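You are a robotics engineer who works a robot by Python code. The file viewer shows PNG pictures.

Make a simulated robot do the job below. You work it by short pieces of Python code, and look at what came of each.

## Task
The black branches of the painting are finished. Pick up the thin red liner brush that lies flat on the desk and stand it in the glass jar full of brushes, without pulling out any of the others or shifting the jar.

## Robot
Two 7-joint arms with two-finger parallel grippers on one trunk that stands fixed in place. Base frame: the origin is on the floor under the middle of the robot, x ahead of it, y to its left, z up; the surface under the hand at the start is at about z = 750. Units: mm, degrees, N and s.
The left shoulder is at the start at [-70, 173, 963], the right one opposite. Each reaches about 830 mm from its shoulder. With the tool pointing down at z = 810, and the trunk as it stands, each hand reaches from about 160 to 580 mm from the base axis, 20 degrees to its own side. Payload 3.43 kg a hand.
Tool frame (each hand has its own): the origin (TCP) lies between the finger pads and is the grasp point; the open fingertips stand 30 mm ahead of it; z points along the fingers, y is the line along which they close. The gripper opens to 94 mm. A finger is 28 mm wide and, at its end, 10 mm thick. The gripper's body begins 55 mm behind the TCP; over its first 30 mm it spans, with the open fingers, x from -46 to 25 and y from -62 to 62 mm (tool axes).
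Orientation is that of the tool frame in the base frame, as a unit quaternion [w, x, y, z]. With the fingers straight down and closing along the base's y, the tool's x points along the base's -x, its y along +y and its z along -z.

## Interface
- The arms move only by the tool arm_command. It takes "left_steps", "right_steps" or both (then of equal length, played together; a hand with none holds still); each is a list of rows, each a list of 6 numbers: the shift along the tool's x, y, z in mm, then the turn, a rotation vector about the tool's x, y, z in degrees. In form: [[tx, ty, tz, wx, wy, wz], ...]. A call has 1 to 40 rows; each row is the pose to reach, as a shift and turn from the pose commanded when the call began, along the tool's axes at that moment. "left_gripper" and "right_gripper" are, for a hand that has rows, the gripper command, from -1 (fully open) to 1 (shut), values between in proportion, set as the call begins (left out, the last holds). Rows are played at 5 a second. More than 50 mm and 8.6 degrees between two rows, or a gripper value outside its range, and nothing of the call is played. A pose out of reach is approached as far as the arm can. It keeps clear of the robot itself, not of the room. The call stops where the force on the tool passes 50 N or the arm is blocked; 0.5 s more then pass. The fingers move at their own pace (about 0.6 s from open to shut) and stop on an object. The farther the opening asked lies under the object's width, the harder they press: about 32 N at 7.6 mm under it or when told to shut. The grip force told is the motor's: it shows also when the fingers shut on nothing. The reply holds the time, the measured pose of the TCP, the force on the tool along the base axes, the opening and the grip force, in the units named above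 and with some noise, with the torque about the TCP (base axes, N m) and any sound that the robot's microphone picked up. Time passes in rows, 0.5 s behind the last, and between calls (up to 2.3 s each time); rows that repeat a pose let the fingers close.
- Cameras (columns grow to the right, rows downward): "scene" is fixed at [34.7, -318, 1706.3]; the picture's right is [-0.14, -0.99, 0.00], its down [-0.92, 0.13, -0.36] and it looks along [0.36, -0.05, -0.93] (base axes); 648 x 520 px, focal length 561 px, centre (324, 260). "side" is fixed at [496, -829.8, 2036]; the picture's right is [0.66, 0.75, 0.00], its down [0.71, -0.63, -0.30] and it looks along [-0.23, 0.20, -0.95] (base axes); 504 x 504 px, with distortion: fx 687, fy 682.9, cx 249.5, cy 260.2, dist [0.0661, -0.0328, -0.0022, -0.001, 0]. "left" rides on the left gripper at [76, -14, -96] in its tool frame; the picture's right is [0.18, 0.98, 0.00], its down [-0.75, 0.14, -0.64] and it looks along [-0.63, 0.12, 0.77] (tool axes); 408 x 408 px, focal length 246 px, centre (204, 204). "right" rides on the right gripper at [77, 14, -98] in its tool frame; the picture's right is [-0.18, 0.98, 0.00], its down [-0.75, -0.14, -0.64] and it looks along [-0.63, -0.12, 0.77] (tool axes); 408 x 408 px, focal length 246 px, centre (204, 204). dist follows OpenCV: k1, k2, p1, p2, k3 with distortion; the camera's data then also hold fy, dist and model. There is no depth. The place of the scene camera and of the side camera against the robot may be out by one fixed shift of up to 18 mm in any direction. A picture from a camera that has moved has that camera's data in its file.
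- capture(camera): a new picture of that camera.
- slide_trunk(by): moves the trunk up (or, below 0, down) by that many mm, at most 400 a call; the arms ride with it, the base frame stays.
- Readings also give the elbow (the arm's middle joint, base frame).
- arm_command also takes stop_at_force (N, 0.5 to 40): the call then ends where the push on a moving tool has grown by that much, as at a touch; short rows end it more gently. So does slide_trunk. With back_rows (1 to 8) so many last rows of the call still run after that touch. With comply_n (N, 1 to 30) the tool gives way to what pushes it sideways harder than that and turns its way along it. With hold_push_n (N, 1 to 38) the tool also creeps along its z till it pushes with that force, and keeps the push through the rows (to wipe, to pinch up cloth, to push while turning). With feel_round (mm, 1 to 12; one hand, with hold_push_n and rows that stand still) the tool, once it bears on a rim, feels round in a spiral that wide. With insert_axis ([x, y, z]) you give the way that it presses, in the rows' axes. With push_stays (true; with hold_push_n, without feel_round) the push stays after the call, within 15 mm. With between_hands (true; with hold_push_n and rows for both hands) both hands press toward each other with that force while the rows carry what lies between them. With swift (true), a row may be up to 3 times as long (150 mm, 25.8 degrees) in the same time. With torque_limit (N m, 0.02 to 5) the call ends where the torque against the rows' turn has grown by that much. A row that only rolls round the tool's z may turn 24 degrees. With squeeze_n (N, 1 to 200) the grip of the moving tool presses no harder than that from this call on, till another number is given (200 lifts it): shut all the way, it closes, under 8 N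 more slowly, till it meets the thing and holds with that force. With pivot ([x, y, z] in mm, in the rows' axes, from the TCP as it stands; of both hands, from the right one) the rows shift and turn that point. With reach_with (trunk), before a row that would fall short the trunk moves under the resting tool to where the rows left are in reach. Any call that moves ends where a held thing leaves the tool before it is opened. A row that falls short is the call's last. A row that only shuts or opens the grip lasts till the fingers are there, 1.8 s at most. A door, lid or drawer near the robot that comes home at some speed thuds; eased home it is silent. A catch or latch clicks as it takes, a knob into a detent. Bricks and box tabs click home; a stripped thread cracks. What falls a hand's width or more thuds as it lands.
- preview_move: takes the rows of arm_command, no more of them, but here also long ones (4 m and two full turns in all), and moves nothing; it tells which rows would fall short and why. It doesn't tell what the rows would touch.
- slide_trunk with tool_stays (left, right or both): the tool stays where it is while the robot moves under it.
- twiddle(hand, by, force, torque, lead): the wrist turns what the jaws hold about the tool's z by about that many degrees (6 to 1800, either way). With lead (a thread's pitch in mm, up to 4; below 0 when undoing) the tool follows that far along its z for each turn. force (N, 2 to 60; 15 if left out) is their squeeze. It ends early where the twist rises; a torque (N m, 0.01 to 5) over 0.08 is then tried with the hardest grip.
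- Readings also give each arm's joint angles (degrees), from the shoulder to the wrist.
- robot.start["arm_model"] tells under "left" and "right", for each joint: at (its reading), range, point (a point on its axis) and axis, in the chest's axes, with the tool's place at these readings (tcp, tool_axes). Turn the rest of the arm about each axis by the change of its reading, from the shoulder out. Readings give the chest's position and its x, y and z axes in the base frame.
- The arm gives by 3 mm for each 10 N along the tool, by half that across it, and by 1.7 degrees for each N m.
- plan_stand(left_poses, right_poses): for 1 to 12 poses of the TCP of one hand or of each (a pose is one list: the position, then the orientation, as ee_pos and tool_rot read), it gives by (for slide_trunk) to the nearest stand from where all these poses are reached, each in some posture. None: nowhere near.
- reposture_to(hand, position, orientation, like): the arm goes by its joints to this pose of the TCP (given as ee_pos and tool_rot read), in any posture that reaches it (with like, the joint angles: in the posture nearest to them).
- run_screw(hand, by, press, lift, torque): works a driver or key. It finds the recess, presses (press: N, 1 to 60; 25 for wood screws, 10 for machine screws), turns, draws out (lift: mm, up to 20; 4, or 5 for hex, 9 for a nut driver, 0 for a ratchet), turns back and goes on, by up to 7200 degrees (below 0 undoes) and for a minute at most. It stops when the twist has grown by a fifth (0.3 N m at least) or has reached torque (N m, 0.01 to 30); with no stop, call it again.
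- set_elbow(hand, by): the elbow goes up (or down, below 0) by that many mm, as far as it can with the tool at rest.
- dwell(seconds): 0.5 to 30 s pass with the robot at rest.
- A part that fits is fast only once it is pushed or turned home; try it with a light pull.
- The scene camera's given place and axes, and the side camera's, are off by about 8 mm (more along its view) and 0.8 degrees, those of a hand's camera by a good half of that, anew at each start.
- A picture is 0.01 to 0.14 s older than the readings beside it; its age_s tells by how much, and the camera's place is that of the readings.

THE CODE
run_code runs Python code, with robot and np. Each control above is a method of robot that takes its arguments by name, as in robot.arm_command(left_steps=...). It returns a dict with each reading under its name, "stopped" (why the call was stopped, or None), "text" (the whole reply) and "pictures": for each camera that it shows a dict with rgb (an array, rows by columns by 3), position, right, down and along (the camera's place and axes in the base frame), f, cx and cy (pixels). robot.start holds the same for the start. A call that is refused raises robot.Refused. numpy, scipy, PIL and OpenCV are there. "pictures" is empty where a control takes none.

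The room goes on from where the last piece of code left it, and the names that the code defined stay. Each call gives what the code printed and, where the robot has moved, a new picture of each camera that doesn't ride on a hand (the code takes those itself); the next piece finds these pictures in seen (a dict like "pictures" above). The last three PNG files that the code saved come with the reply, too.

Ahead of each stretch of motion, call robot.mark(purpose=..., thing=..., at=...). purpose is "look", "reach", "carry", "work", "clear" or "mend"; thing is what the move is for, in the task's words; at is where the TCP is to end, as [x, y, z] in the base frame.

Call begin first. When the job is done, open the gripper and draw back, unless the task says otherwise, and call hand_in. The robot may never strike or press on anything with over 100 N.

Request:
begin()

```text
The code runs in /workdir/runs/start0.
clock: 0.0
left_ee_pos: [362.1, -28.1, 1045.4]
left_tool_rot: [0.0, 0.0, 1.0, 0.0]
left_wrist_force: [0.4, 0.3, -0.6]
left_wrist_torque: [-0.02, 0.04, 0.02]
left_width: 94.0
left_grip_force: 0.1
left_joint angles: [-39.3, 29.6, 0.3, 66.9, -21.7, 88.9, 39.3]
left_elbow: [123.2, 146.9, 1221.6]
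right_ee_pos: [325.7, -452.5, 1040.4]
right_tool_rot: [0.0, -0.001, 1.0, 0.0]
right_wrist_force: [-0.4, -0.1, -0.9]
right_wrist_torque: [0.03, 0.0, -0.01]
right_width: 93.8
right_grip_force: 0.0
right_joint angles: [19.5, 10.2, -4.2, 65.1, -13.3, 87.4, -26.7]
right_elbow: [62.6, -311.7, 1225.5]
trunk travel left (down, up): [-241.0, 94.0]
chest position: [-99.5, 0.9, 967.3]
chest axes: [[0.9859, 0.0002, -0.1676], [-0.0002, 1.0, 0.0], [0.1676, 0.0, 0.9859]]
at 0 s; pictures: scene, side
```

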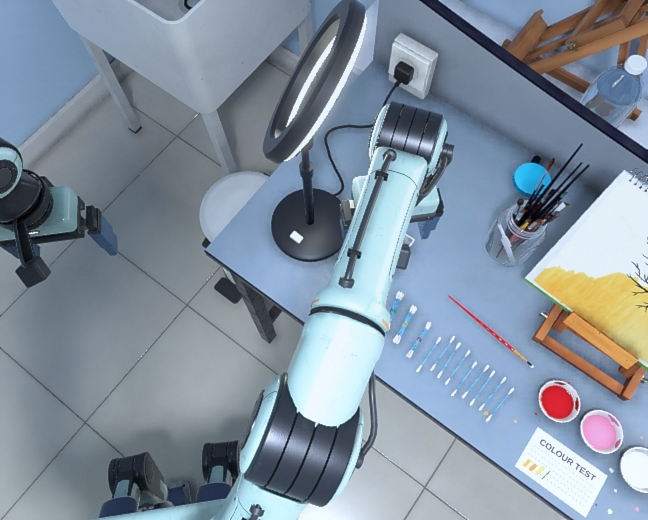

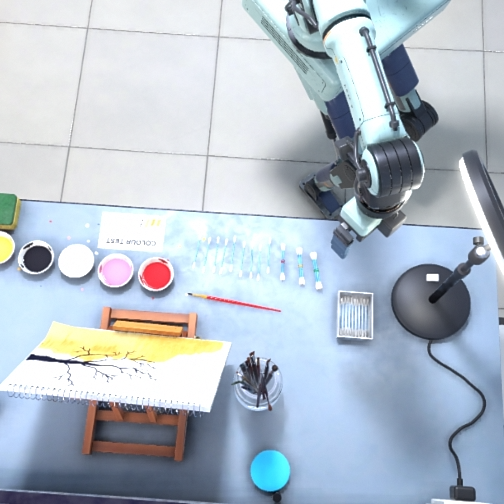

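```python
from PIL import Image
import cv2
print(robot.start.keys())
print(robot.start['text'])
for k,p in robot.start['pictures'].items():
    print(k,{a:b for a,b in p.items() if a!='rgb'})
print(robot.start['arm_model'])
P=robot.start['pictures']
def crop(rgb,box,s,name):
    im=Image.fromarray(np.asarray(rgb).astype(np.uint8)).crop(box)
    im=im.resize((int(im.width*s),int(im.height*s)),Image.BICUBIC); im.save(name)
crop(P['scene']['rgb'],(420,130,620,390),4,'a.png')
crop(P['side']['rgb'],(170,230,330,430),5,'b.png')
r=robot.capture(camera='right'); 
print({a:b for a,b in r['pictures']['right'].items() if a!='rgb'})
R0=r['pictures']['right']
crop(R0['rgb'],(0,0,408,408),2.5,'c.png')
```

```text
dict_keys(['stopped', 'text', 'clock', 'left_ee_pos', 'left_tool_rot', 'left_wrist_force', 'left_wrist_torque', 'left_width', 'left_grip_force', 'left_joint angles', 'left_elbow', 'right_ee_pos', 'right_tool_rot', 'right_wrist_force', 'right_wrist_torque', 'right_width', 'right_grip_force', 'right_joint angles', 'right_elbow', 'trunk travel left (down, up)', 'chest position', 'chest axes', 'pictures', 'arm_model'])
clock: 0.0
left_ee_pos: [362.1, -28.1, 1045.4]
left_tool_rot: [0.0, 0.0, 1.0, 0.0]
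left_wrist_force: [0.4, 0.3, -0.6]
left_wrist_torque: [-0.02, 0.04, 0.02]
left_width: 94.0
left_grip_force: 0.1
left_joint angles: [-39.3, 29.6, 0.3, 66.9, -21.7, 88.9, 39.3]
left_elbow: [123.2, 146.9, 1221.6]
right_ee_pos: [325.7, -452.5, 1040.4]
right_tool_rot: [0.0, -0.001, 1.0, 0.0]
right_wrist_force: [-0.4, -0.1, -0.9]
right_wrist_torque: [0.03, 0.0, -0.01]
right_width: 93.8
right_grip_force: 0.0
right_joint angles: [19.5, 10.2, -4.2, 65.1, -13.3, 87.4, -26.7]
right_elbow: [62.6, -311.7, 1225.5]
trunk travel left (down, up): [-241.0, 94.0]
chest position: [-99.5, 0.9, 967.3]
chest axes: [[0.9859, 0.0002, -0.1676], [-0.0002, 1.0, 0.0], [0.1676, 0.0, 0.9859]]
scene {'position': array([  34.7, -318. , 1706.3]), 'right': array([-0.1445, -0.9895,  0.    ]), 'down': array([-0.9221,  0.1347, -0.3628]), 'along': array([ 0.359 , -0.0524, -0.9319]), 'f': 561.3, 'cx': 324.0, 'cy': 260.0, 'age_s': 0.09}
right {'position': array([ 247.6, -437.9, 1140.2]), 'right': array([1.856e-01, 9.826e-01, 9.000e-04]), 'down': array([ 0.7536, -0.143 ,  0.6416]), 'along': array([ 0.6306, -0.1185, -0.767 ]), 'f': 246.1, 'cx': 204.0, 'cy': 204.0, 'age_s': 0.079}
left {'position': array([ 288.4,  -42.9, 1139.6]), 'right': array([-1.851e-01,  9.828e-01,  3.000e-04]), 'down': array([0.7537, 0.1418, 0.6417]), 'along': array([ 0.6307,  0.1189, -0.7669]), 'f': 246.1, 'cx': 204.0, 'cy': 204.0, 'age_s': 0.105}
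side {'position': array([ 496. , -829.8, 2036. ]), 'right': array([0.6625, 0.7491, 0.    ]), 'down': array([ 0.714 , -0.6314, -0.3026]), 'along': array([-0.2266,  0.2004, -0.9531]), 'f': 687.0, 'cx': 249.5, 'cy': 260.2, 'fy': 682.9, 'dist': array([ 0.0661, -0.0328, -0.0022, -0.001 ,  0.    ]), 'model': 'radial', 'age_s': 0.105}
{'left': {'at': [-39.33, 29.6, 0.25, 66.89, -21.68, 88.9, 39.29], 'range': [[-129.0, 129.0], [-84.0, 118.0], [-147.0, 147.0], [2.0, 147.0], [-164.0, 164.0], [-115.0, 115.0], [-172.0, 172.0]], 'point': [[30.0, 119.2, -148.5], [30.0, 173.4, 0.0], [66.9, 173.8, 89.4], [176.9, 150.3, 288.2], [253.0, 99.7, 332.8], [408.1, -28.4, 355.2], [419.8, -28.4, 286.2]], 'axis': [[0.0, 0.3429, 0.9394], [0.6337, 0.7267, -0.2653], [-0.382, -0.0042, -0.9242], [0.6367, 0.7236, -0.2665], [-0.7661, 0.6332, -0.1109], [0.6243, 0.7739, 0.1061], [-0.1677, 0.0001, 0.9859]], 'slides': [False, False, False, False, False, False, False], 'tcp': [442.4, -28.4, 153.1], 'tool_axes': [[-0.9859, 0.0, -0.1677], [0.0, 1.0, -0.0001], [0.1677, -0.0001, -0.9859]]}, 'right': {'at': [19.54, 10.21, -4.2, 65.14, -13.3, 87.43, -26.72], 'range': [[-129.0, 129.0], [-84.0, 118.0], [-147.0, 147.0], [2.0, 147.0], [-164.0, 164.0], [-115.0, 115.0], [-172.0, 172.0]], 'point': [[30.0, -119.2, -148.5], [30.0, -173.4, 0.0], [46.1, -211.5, 87.5], [115.8, -311.3, 280.8], [192.2, -362.1, 324.5], [371.8, -452.9, 345.9], [383.6, -452.9, 276.9]], 'axis': [[0.0, 0.3429, -0.9394], [0.3345, 0.8853, 0.3231], [0.167, -0.3932, 0.9042], [0.4016, 0.8647, 0.3018], [0.8872, -0.449, 0.1058], [0.4431, 0.8933, 0.0758], [0.1682, 0.0002, -0.9858]], 'slides': [False, False, False, False, False, False, False], 'tcp': [406.3, -452.9, 143.8], 'tool_axes': [[-0.9858, -0.0002, -0.1682], [-0.0002, 1.0, 0.0001], [0.1682, 0.0002, -0.9858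]]}}
{'position': array([ 247.6, -437.9, 1140.2]), 'right': array([1.856e-01, 9.826e-01, 9.000e-04]), 'down': array([ 0.7536, -0.143 ,  0.6416]), 'along': array([ 0.6306, -0.1185, -0.767 ]), 'f': 246.1, 'cx': 204.0, 'cy': 204.0, 'age_s': 0.079}
at 0 s; pictures: a.png, b.png, c.png
```

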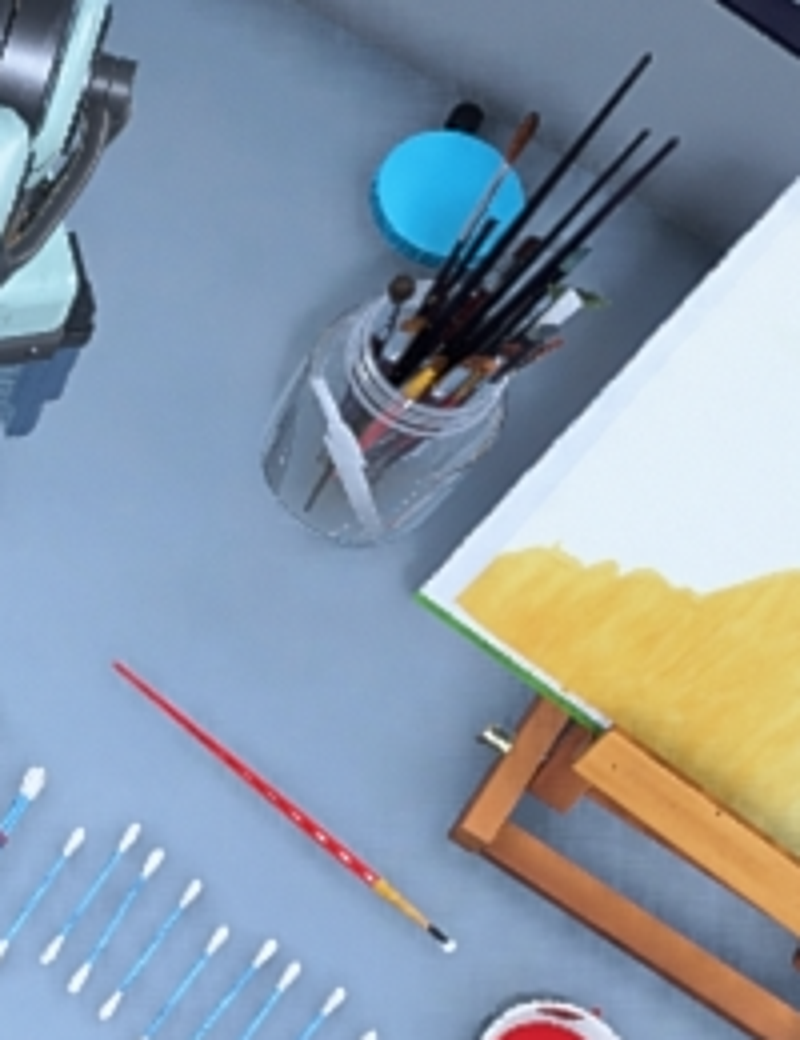

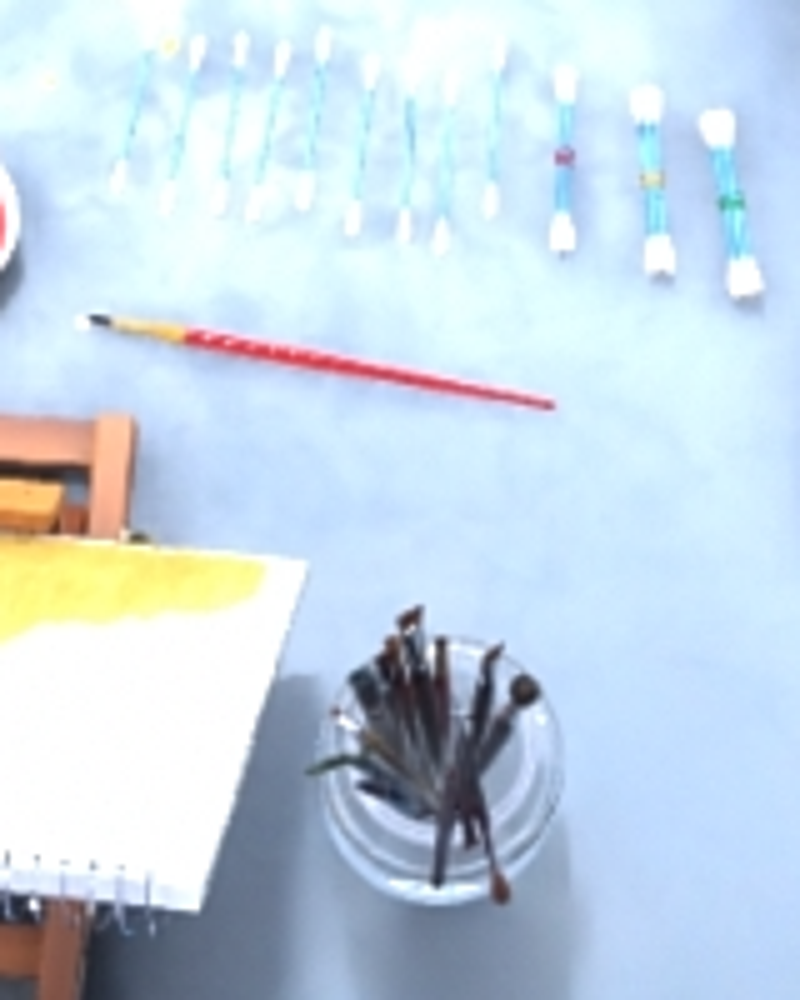

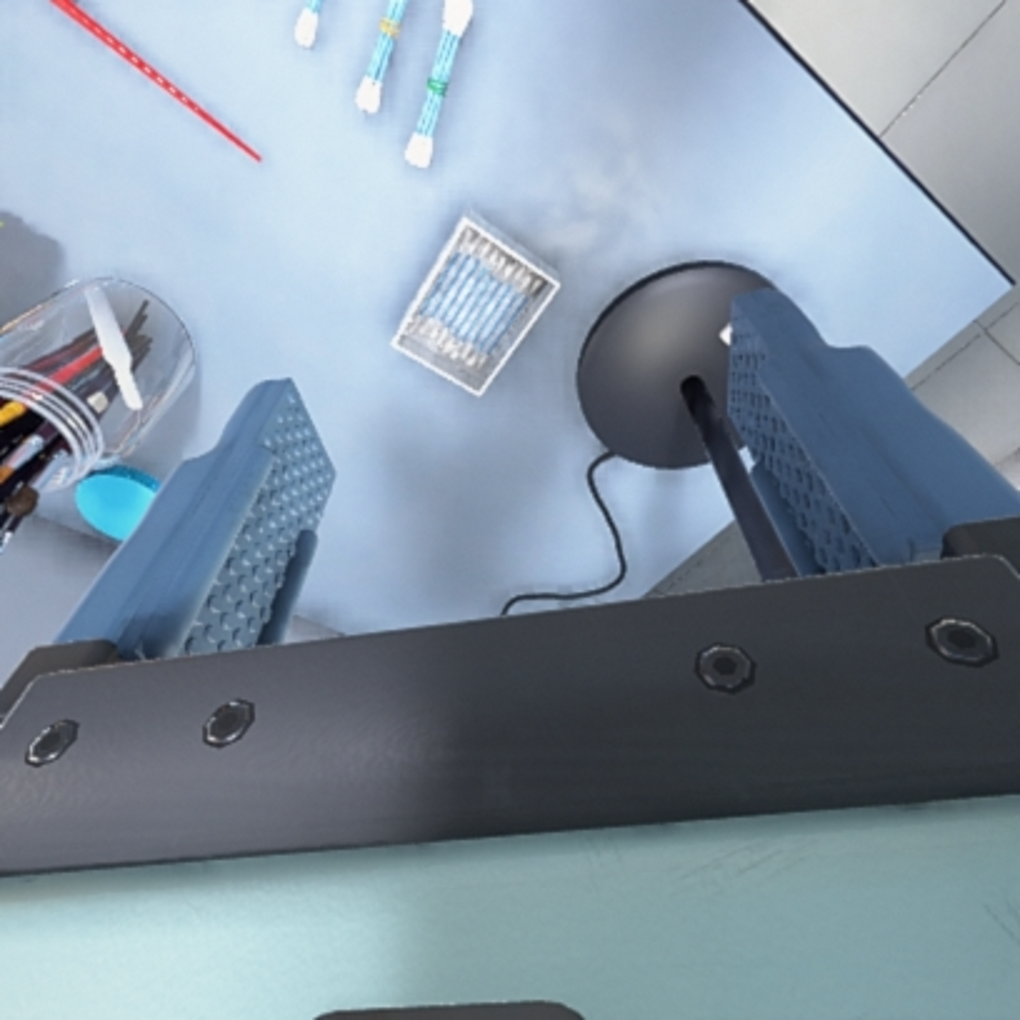

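```python
from scipy.spatial.transform import Rotation as Rot, Slerp
np.set_printoptions(precision=2,suppress=True,linewidth=150)
def ray(p,u,v):
    if 'dist' in p and p['dist'] is not None:
        K=np.array([[p['f'],0,p['cx']],[0,p['fy'],p['cy']],[0,0,1.]])
        x,y=cv2.undistortPoints(np.array([[[u,v]]],float),K,np.array(p['dist'],float))[0,0]
    else:
        x=(u-p['cx'])/p['f']; y=(v-p['cy'])/p['f']
    d=np.array(p['along'])+x*np.array(p['right'])+y*np.array(p['down'])
    return np.array(p['position'],float),d/np.linalg.norm(d)
def onz(p,u,v,z):
    o,d=ray(p,u,v); return o+d*(z-o[2])/d[2]
def proj(p,X):
    X=np.array(X,float)-p['position']
    c=np.array([X@p['right'],X@p['down'],X@p['along']])
    if 'dist' in p and p['dist'] is not None:
        K=np.array([[p['f'],0,p['cx']],[0,p['fy'],p['cy']],[0,0,1.]])
        return cv2.projectPoints(c.reshape(1,1,3),np.zeros(3),np.zeros(3),K,np.array(p['dist'],float))[0][0,0]
    return np.array([p['cx']+p['f']*c[0]/c[2],p['cy']+p['f']*c[1]/c[2]])
def tri(obs):
    A=np.zeros((3,3));b=np.zeros(3);rs=[ray(*o) for o in obs]
    for o,d in rs:
        M=np.eye(3)-np.outer(d,d);A+=M;b+=M@o
    X=np.linalg.solve(A,b)
    return X,[round(float(np.linalg.norm(np.cross(X-o,d))),1) for o,d in rs]
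S=P['scene'];D=P['side']
sc=lambda x,y:(S,420+x/4,130+y/4)
sd=lambda x,y:(D,170+x/5,230+y/5)
rh=lambda x,y:(R0,x/2.5,y/2.5)
print('tail',tri([sc(114,662),sd(556,406),rh(262,160)]),tri([sc(114,662),sd(556,406)]))
print('tip',tri([sc(450,946),sd(84,321)]))
print('ferrule',tri([sc(378,883),sd(186,337)]))
for o in [sc(114,662),sd(556,406),rh(262,160),sc(378,883),sd(186,337),sc(450,946),sd(84,321)]: print(onz(*o,752))
print('round brush head',tri([sc(401,289),sd(524,690),rh(22,502)]))
print('long brown',tri([sc(530,118),sd(502,900)]))
print('green',tri([sc(605,302),sd(308,771)]))
print('tall black',tri([sc(648,55),sd(437,884)]))
print('blue lid',tri([sc(448,194),(D,270,470),rh(122,505)]))
print('pad corner',tri([sc(418,595),sd(306,560)]))
print('pad top corner',tri([(S,624,170),sd(200,911)]))
crop(P['side']['rgb'],(220,340,300,420),12,'b.png')
crop(P['scene']['rgb'],(475,135,605,275),7,'a.png')
crop(P['left']['rgb'],(0,0,408,408),2,'c.png')
```

```text
tail (array([ 301.02, -583.77,  749.07]), [3.4, 6.9, 10.2]) (array([ 306.18, -582.23,  744.97]), [1.4, 1.4])
tip (array([ 160.34, -696.07,  745.85]), [0.7, 0.7])
ferrule (array([ 191.39, -671.44,  748.29]), [1.5, 1.5])
[ 303.18 -581.21  752.  ]
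[ 308.21 -582.65  752.  ]
[ 291.17 -586.42  752.  ]
[ 189.69 -671.04  752.  ]
[ 193.43 -671.01  752.  ]
[ 159.02 -694.1   752.  ]
[ 162.49 -696.31  752.  ]
round brush head (array([ 389.78, -687.13,  917.35]), [5.3, 6.1, 9.6])
long brown (array([ 442.67, -738.77,  945.68]), [0.3, 0.3])
green (array([ 370.29, -756.12,  923.44]), [0.6, 0.6])
tall black (array([ 429.47, -755.15, 1006.6 ]), [0.2, 0.2])
blue lid (array([ 505.52, -795.37,  758.67]), [5.3, 5.0, 9.7])
pad corner (array([ 298.48, -699.9 ,  807.25]), [0.5, 0.5])
pad top corner (array([ 387.19, -812.27,  989.74]), [0.2, 0.2])
at 0 s; pictures: b.png, a.png, c.png
```

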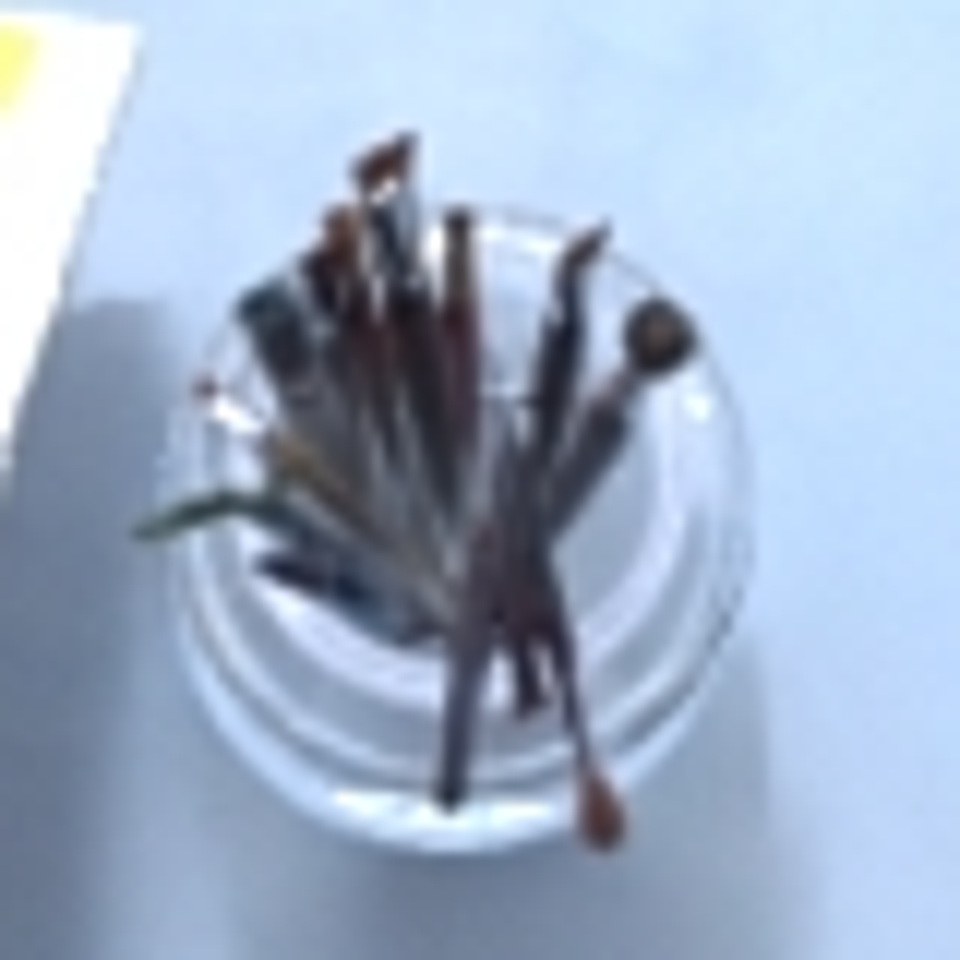

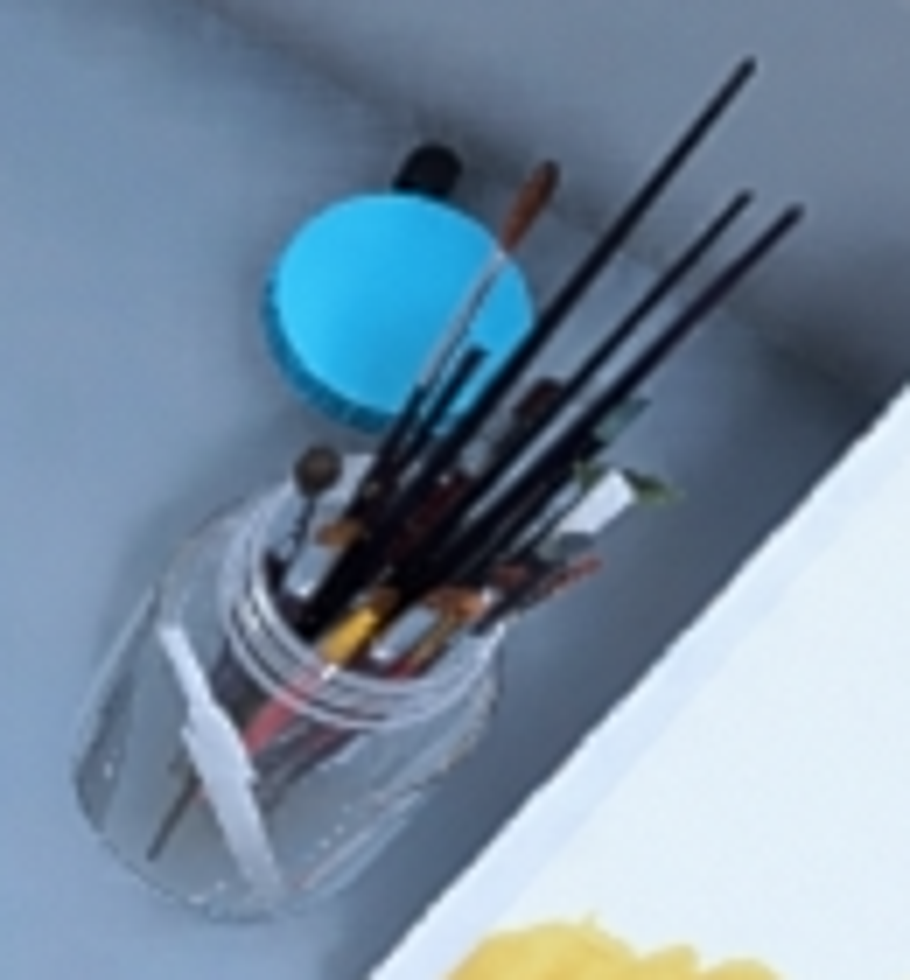

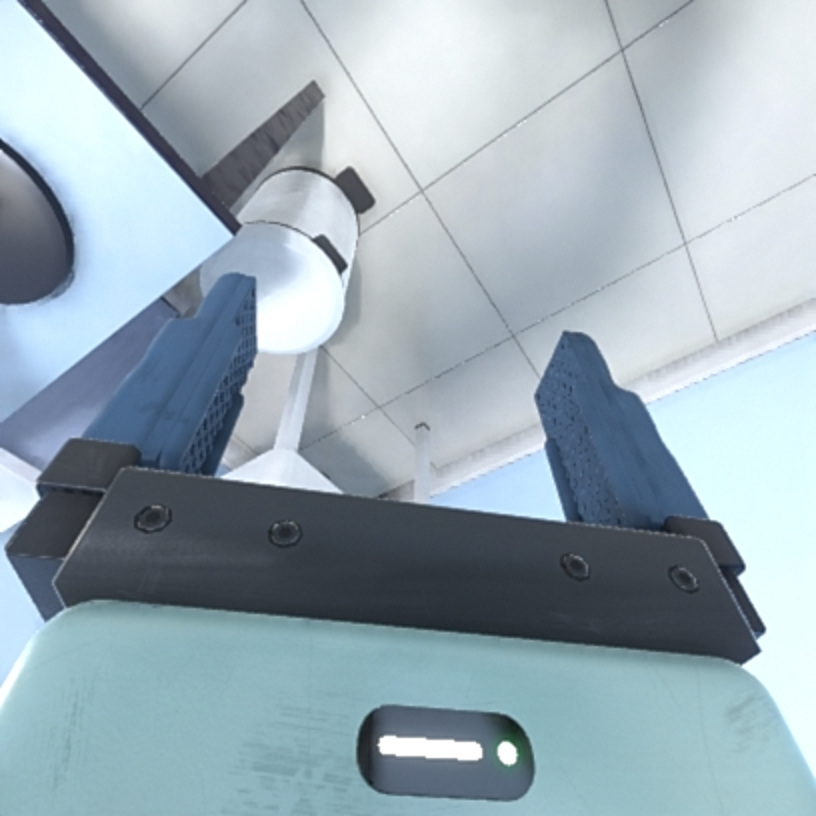

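```python
def Rq(q): return Rot.from_quat([q[1],q[2],q[3],q[0]])
def qR(R):
    q=R.as_quat(); return [q[3],q[0],q[1],q[2]]
p0=np.array(robot.start['right_ee_pos']);Rt0=Rq(robot.start['right_tool_rot'])
def on_tool_y(p,u,v,y,pt,Rt):
    o,d=ray(p,u,v);o=Rt.inv().apply(o-pt);d=Rt.inv().apply(d)
    return o+d*(y-o[1])/d[1]
for uv in [(290,379),(337,475),(262,440),(316,530),(185,650),(258,640)]:
    print('L',on_tool_y(*rh(*uv),-47,p0,Rt0))
for uv in [(733,297),(727,412),(765,345),(752,460),(880,565),(812,570)]:
    print('R',on_tool_y(*rh(*uv),47,p0,Rt0))
crop(R0['rgb'],(20,130,170,280),6,'a.png')
crop(P['side']['rgb'],(300,100,504,350),4,'b.png')
crop(P['scene']['rgb'],(240,0,480,290),4,'c.png')
print('easel corner',tri([sc(452,836),sd(136,415)]))
print('ledge corner',tri([sc(574,767),sd(62,490)]))
print('red cup',tri([(S,559.5,401),(D,156,274)]))
print('lamp sw',tri([(S,296,237),(D,433,277)]))
```

```text
L [ 21.55 -47.    27.01]
L [ -7.11 -47.    28.22]
L [ 20.05 -47.     4.15]
L [ -6.66 -47.     6.37]
L [ 13.44 -47.   -42.64]
L [ -1.58 -47.   -29.19]
R [28.79 47.   11.57]
R [ 3.62 47.   12.4 ]
R [28.03 47.   -6.98]
R [ 3.59 47.   -4.94]
R [ 21.01  47.   -49.88]
R [  4.39  47.   -34.62]
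easel corner (array([ 204.75, -706.15,  755.94]), [0.6, 0.6])
ledge corner (array([ 218.12, -748.32,  796.67]), [0.1, 0.1])
red cup (array([  96.06, -716.27,  766.75]), [0.1, 0.1])
lamp sw (array([ 450.95, -324.59,  766.55]), [3.0, 3.0])
at 0 s; pictures: a.png, b.png, c.png
```

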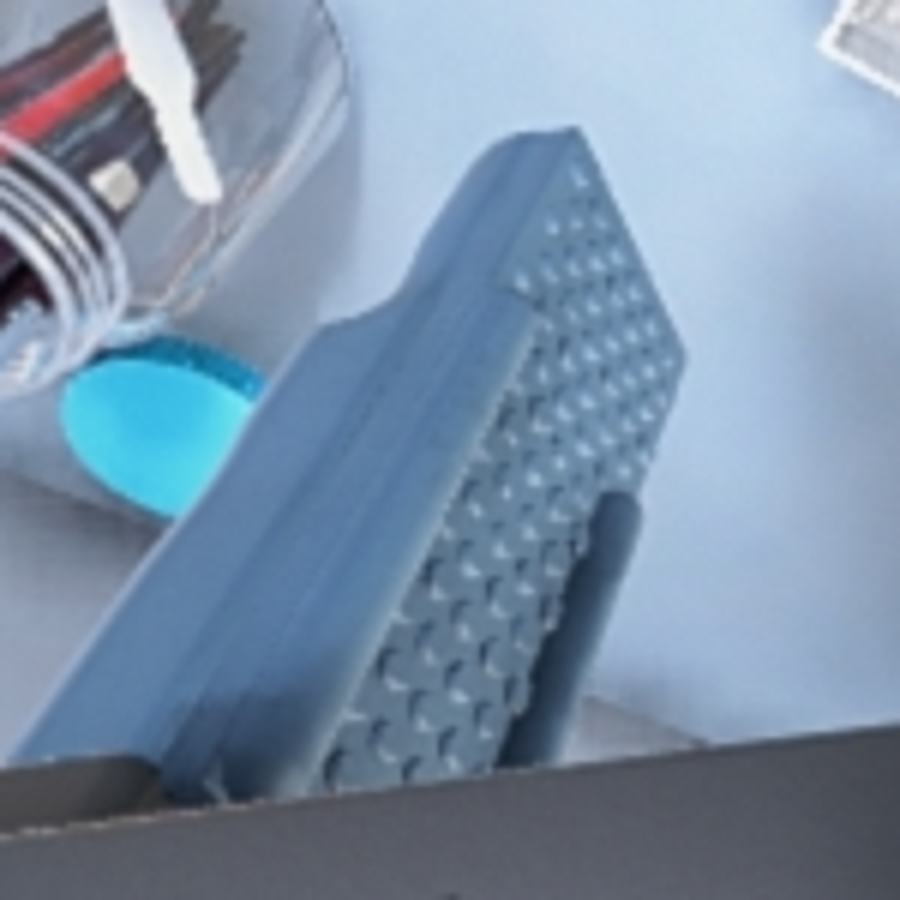

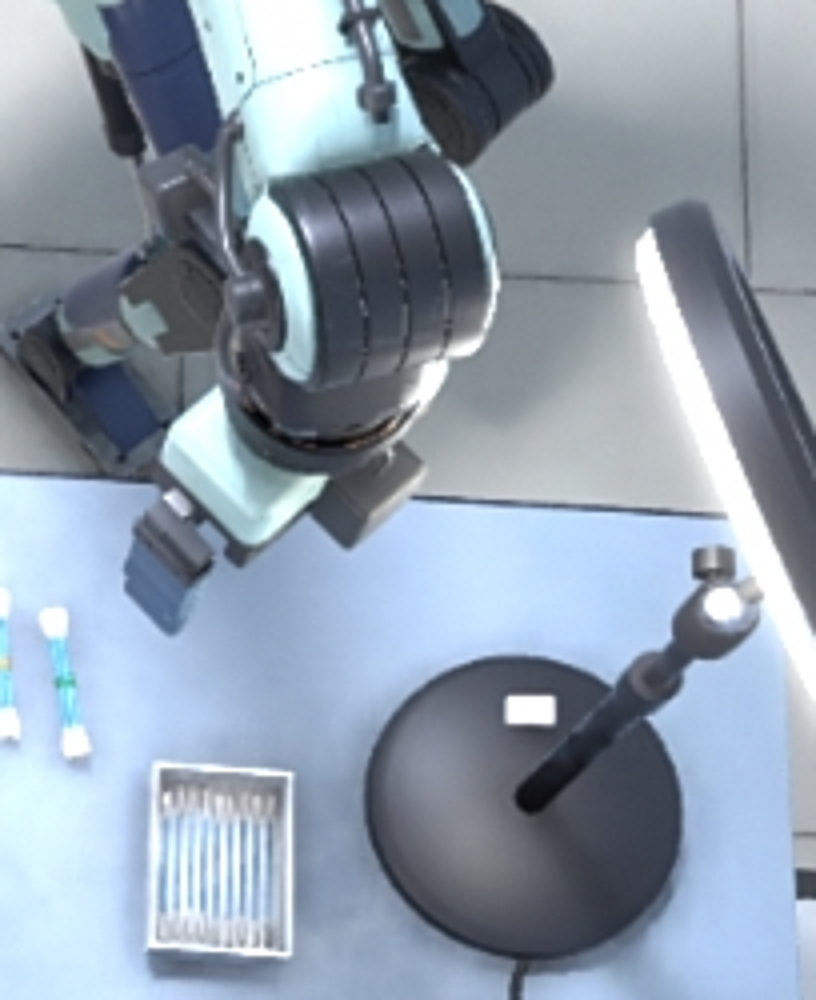

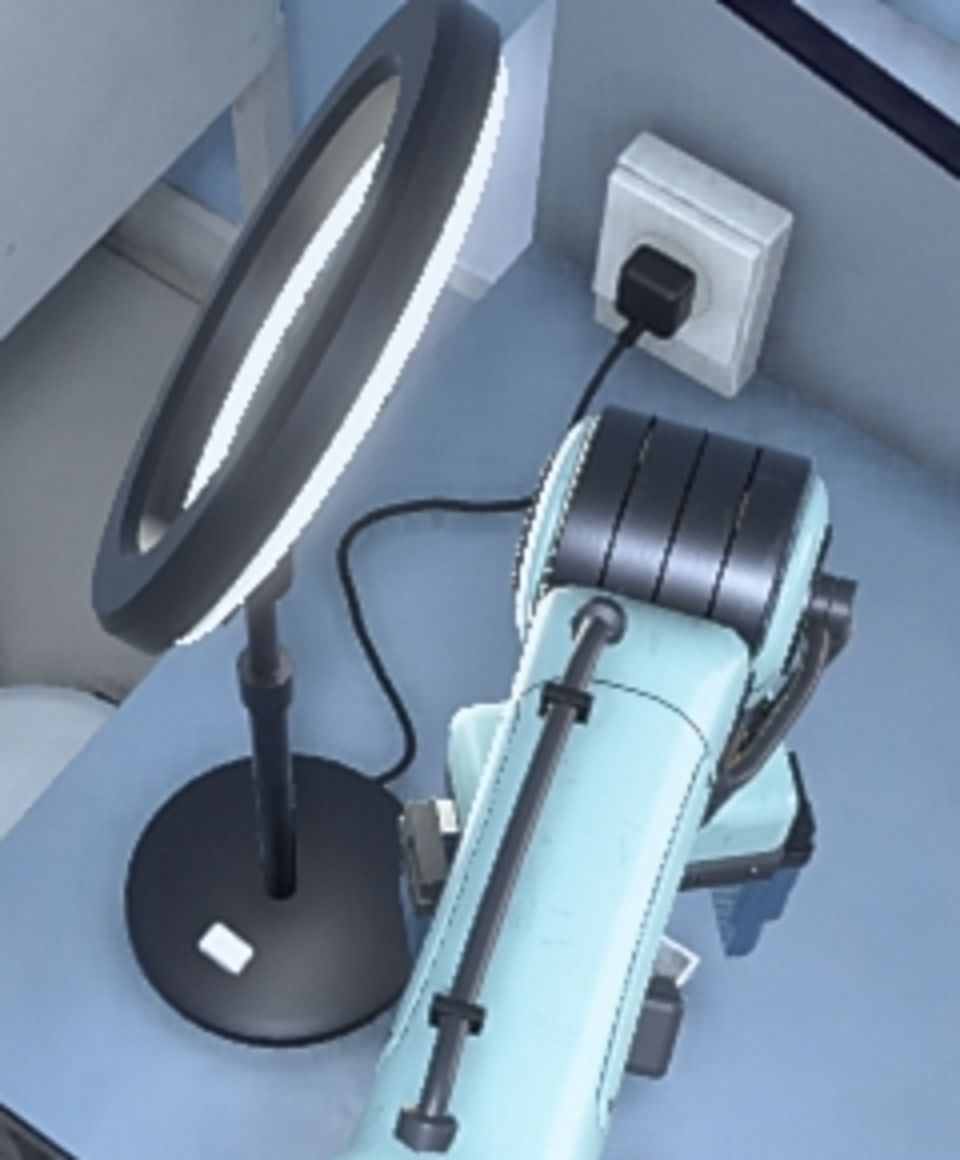

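```python
from scipy.interpolate import CubicSpline
from scipy.spatial.transform import RotationSpline
cmd=[p0.copy(),Rt0]
def frame(x,z):
    z=np.array(z,float);z/=np.linalg.norm(z);x=np.array(x,float);x-=z*(x@z);x/=np.linalg.norm(x)
    return Rot.from_matrix(np.c_[x,np.cross(z,x),z])
def yp(yaw,pitch):
    # yaw: heading of tool x when pointing down; pitch: 0 down, 90 level along the heading with x up
    h=np.array([np.cos(np.radians(yaw)),np.sin(np.radians(yaw)),0]);u=np.array([0,0,1.]);a=np.radians(pitch)
    return frame(h*np.cos(a)+u*np.sin(a),h*np.sin(a)-u*np.cos(a))
def rows_of(poses,c=None):
    c=c or cmd
    return [[float(v) for v in np.r_[c[1].inv().apply(p-c[0]),np.degrees((c[1].inv()*R).as_rotvec())]] for p,R in poses]
def path(wps,n,ts=None,ease=True,c=None):
    c=c or cmd
    ps=np.array([c[0]]+[w[0] for w in wps],float);Rs=Rot.concatenate([c[1]]+[w[1] for w in wps])
    if ts is None:
        d=np.maximum(np.linalg.norm(np.diff(ps,axis=0),axis=1),[np.degrees((Rs[i].inv()*Rs[i+1]).magnitude())*5 for i in range(len(wps))])
        ts=np.r_[0,np.cumsum(d)]/d.sum()
    cs=CubicSpline(ts,ps,bc_type='natural');rs=Slerp(ts,Rs)
    t=np.arange(1,n+1)/n
    if ease: t=0.5*t+0.5*(3*t**2-2*t**3)
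    t=np.clip(t,0,ts[-1])
    return [(cs(a),rs(a)) for a in t]
log=[]
def go(poses,**kw):
    r=robot.arm_command(right_steps=rows_of(poses),**kw)
    if r['stopped'] is None: cmd[0],cmd[1]=np.array(poses[-1][0]),poses[-1][1]
    else: cmd[0],cmd[1]=np.array(r['right_ee_pos']),Rq(r['right_tool_rot'])
    print('\n'.join(l for l in r['text'].split('\n') if not l.startswith('left_')));log.append(r)
    return r
def cap(c='right'):
    r=robot.capture(camera=c);p=r['pictures'][c];p['tp']=np.array(r['right_ee_pos']) if 'right_ee_pos' in r else None
    p['tR']=Rq(r['right_tool_rot']) if 'right_tool_rot' in r else None
    return p
Rg=yp(218,0)
print(onz(*rh(60,2),753),onz(*rh(262,160),752))
test=[(np.array([235,-615,960.]),yp(208,0)),(np.array([182,-671,835.]),Rg),(np.array([182,-671,781.]),Rg),(np.array([190,-660,880.]),Rg),(np.array([260,-660,1000.]),yp(245,45)),(np.array([400,-640,1030.]),yp(270,90)),(np.array([405,-685,1020.]),yp(270,90)),(np.array([405,-685,895.]),yp(270,90))]
print(robot.preview_move(right_steps=rows_of(test))['text'])
```

```text
[ 209.58 -652.51  753.  ] [ 291.17 -586.42  752.  ]
every row is in reach
at 0 s; pictures: scene, side
```

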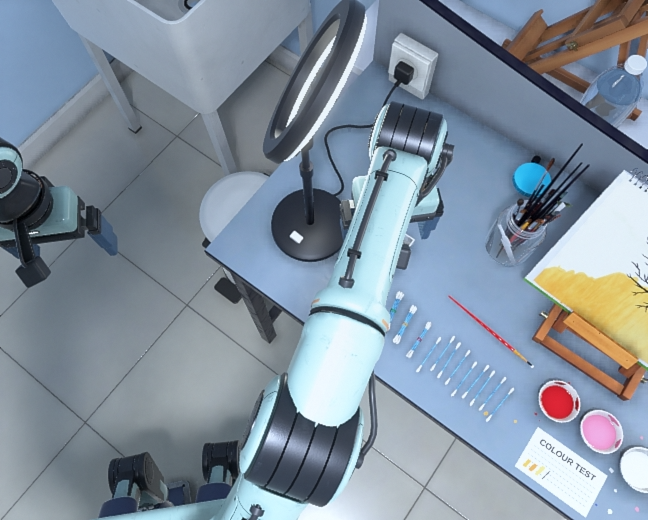

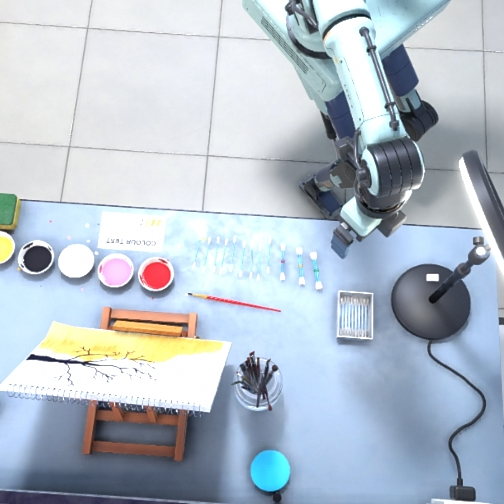

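```python
def capavg(c,n=6):
    ps=[cap(c) for _ in range(n)];p=dict(ps[0]);p['rgb']=np.mean([np.asarray(q['rgb'],float) for q in ps],0)
    for k in ['position','right','down','along']: p[k]=np.mean([q[k] for q in ps],0)
    if p['tp'] is not None: p['tp']=np.mean([q['tp'] for q in ps],0)
    return p
S0=capavg('scene');D0=capavg('side');H0=capavg('right')
print(H0['tp'],H0['position'])
camT=Rt0.inv().apply(R0['position']-p0);camR=Rt0.inv().as_matrix()@np.c_[R0['right'],R0['down'],R0['along']]
print(camT)
def handcam(p,R):
    M=R.as_matrix()@camR
    return dict(position=p+R.apply(camT),right=M[:,0],down=M[:,1],along=M[:,2],f=246.1,cx=204.,cy=204.)
for w in [(np.array([235,-615,960.]),yp(208,0)),(np.array([255,-600,1000.]),yp(203,0)),(np.array([265,-590,1010.]),yp(200,0))]:
    hc=handcam(*w);print([proj(hc,X) for X in [(388,-728,865),(415,-759,1007),(291,-586,752),(146,-700,752)]])
robot.mark(purpose='reach',thing='thin red liner brush',at=[182,-673,781])
r=go(path([(np.array([258,-595,1000.]),yp(202,0))],7),right_gripper=0.42)
H1=capavg('right');crop(H1['rgb'],(0,0,408,300),3,'a.png')
```

```text
None [ 247.6 -437.9 1140.2]
[ 78.07  14.76 -99.8 ]
[array([ 65.73, 224.36]), array([-65.05, 382.44]), array([212.3 , 137.04]), array([141.41, -47.37])]
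[array([ 77.03, 195.2 ]), array([-27.73, 321.3 ]), array([208.26, 108.39]), array([125.83, -67.45])]
[array([ 77.1, 187.9]), array([-22.3, 308.4]), array([203.73,  97.27]), array([111.47, -76.57])]
clock: 2.0
right_ee_pos: [255.8, -594.0, 999.8]
right_tool_rot: [0.001, -0.189, 0.982, 0.0]
right_wrist_force: [-0.1, -0.1, -0.5]
right_wrist_torque: [-0.03, 0.0, 0.01]
right_width: 26.8
right_grip_force: 0.0
right_joint angles: [40.7, 18.5, -8.9, 53.7, -2.8, 86.7, -72.7]
right_elbow: [70.5, -361.8, 1188.7]
right joints allow a turn about the tool's z of: [260.0, -100.0]
trunk travel left (down, up): [-241.0, 94.0]
chest position: [-99.5, 0.9, 967.3]
chest axes: [[0.9859, 0.0, -0.1676], [0.0, 1.0, 0.0], [0.1676, 0.0, 0.9859]]
at 2 s; pictures: scene, side, a.png
```

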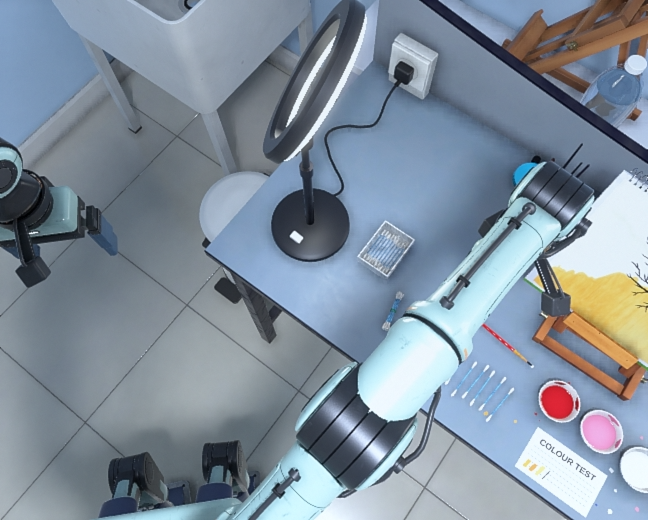

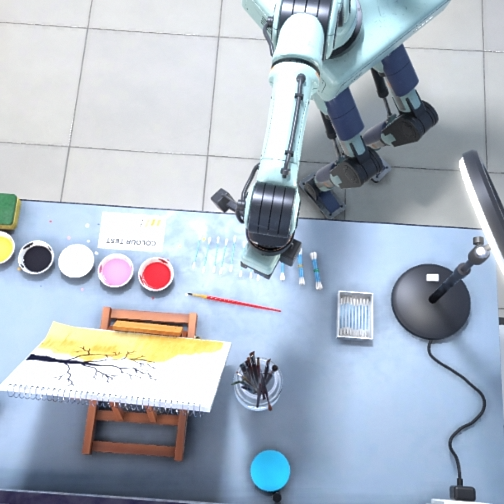

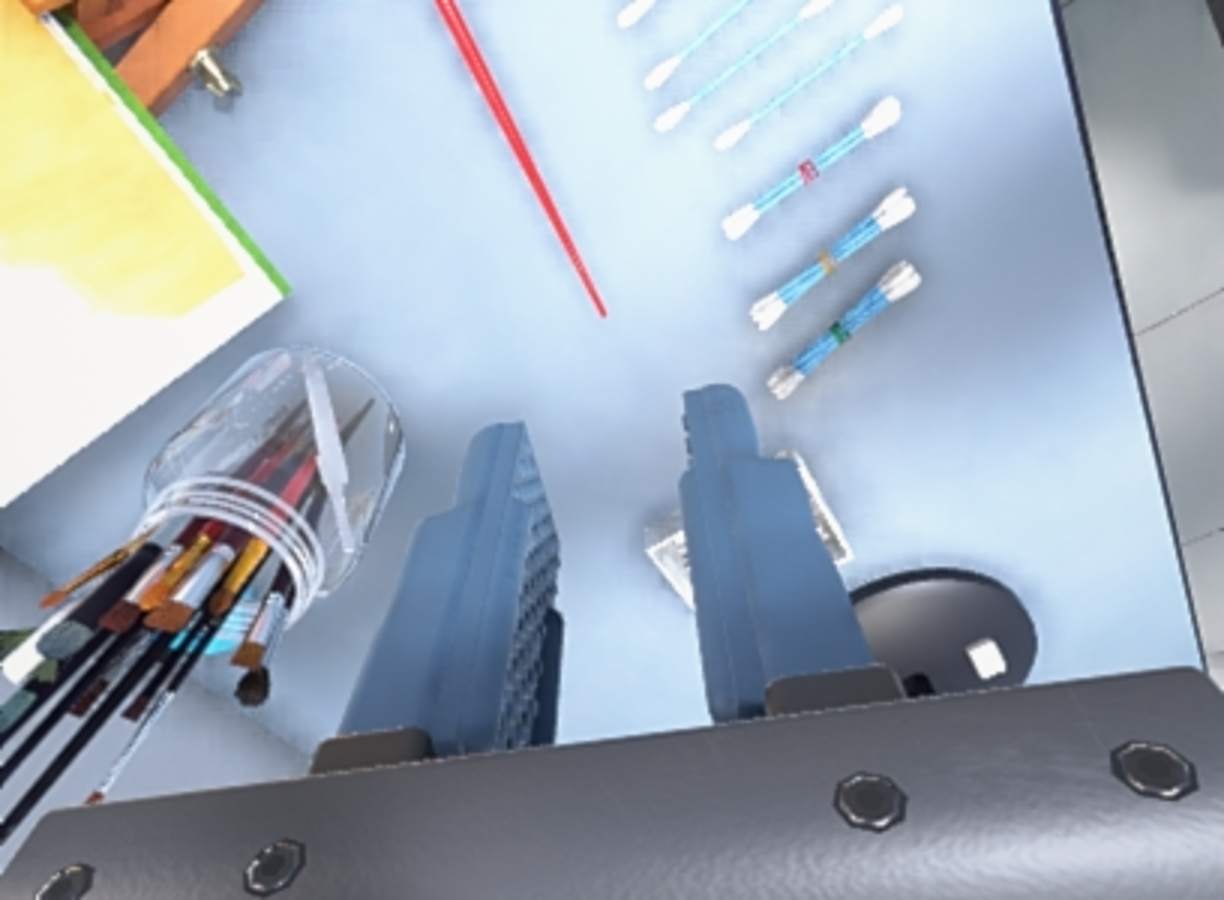

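```python
from PIL import ImageDraw
def gcrop(p,box,s,name,pts=None,step=10,gamma=1.0):
    a=(np.clip(np.asarray(p['rgb'],float)/255,0,1)**gamma*255).astype(np.uint8)
    im=Image.fromarray(a).crop(box);im=im.resize((int(im.width*s),int(im.height*s)),Image.LANCZOS)
    d=ImageDraw.Draw(im)
    for u in range((box[0]//step+1)*step,box[2],step):
        x=(u-box[0])*s;d.line([x,0,x,8],fill=(255,255,0));d.text((x+2,8),str(u),fill=(255,0,0))
    for v in range((box[1]//step+1)*step,box[3],step):
        y=(v-box[1])*s;d.line([0,y,8,y],fill=(255,255,0));d.text((10,y-5),str(v),fill=(255,0,0))
    for q in (pts or []):
        col=q[2] if len(q)>2 else (0,255,0)
        x=(q[0]-box[0])*s;y=(q[1]-box[1])*s;d.ellipse([x-2,y-2,x+2,y+2],fill=col)
    im.save(name)
S1=capavg('scene');D1=capavg('side')
print(robot.capture(camera='right').keys())
print(H1['position'],handcam(np.array(r['right_ee_pos']),Rq(r['right_tool_rot']))['position'],handcam(*cmd)['position'])
gcrop(S1,(280,200,440,340),6,'a.png')
gcrop(D0,(260,240,450,350),6,'b.png')
gcrop(S0,(380,280,540,430),6,'c.png')
```

```text
dict_keys(['stopped', 'text', 'taken', 'pictures'])
[ 180.  -609.2 1098.1] [ 177.63 -609.31 1099.44] [ 180.09 -610.56 1099.8 ]
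at 2 s; pictures: a.png, b.png, c.png
```

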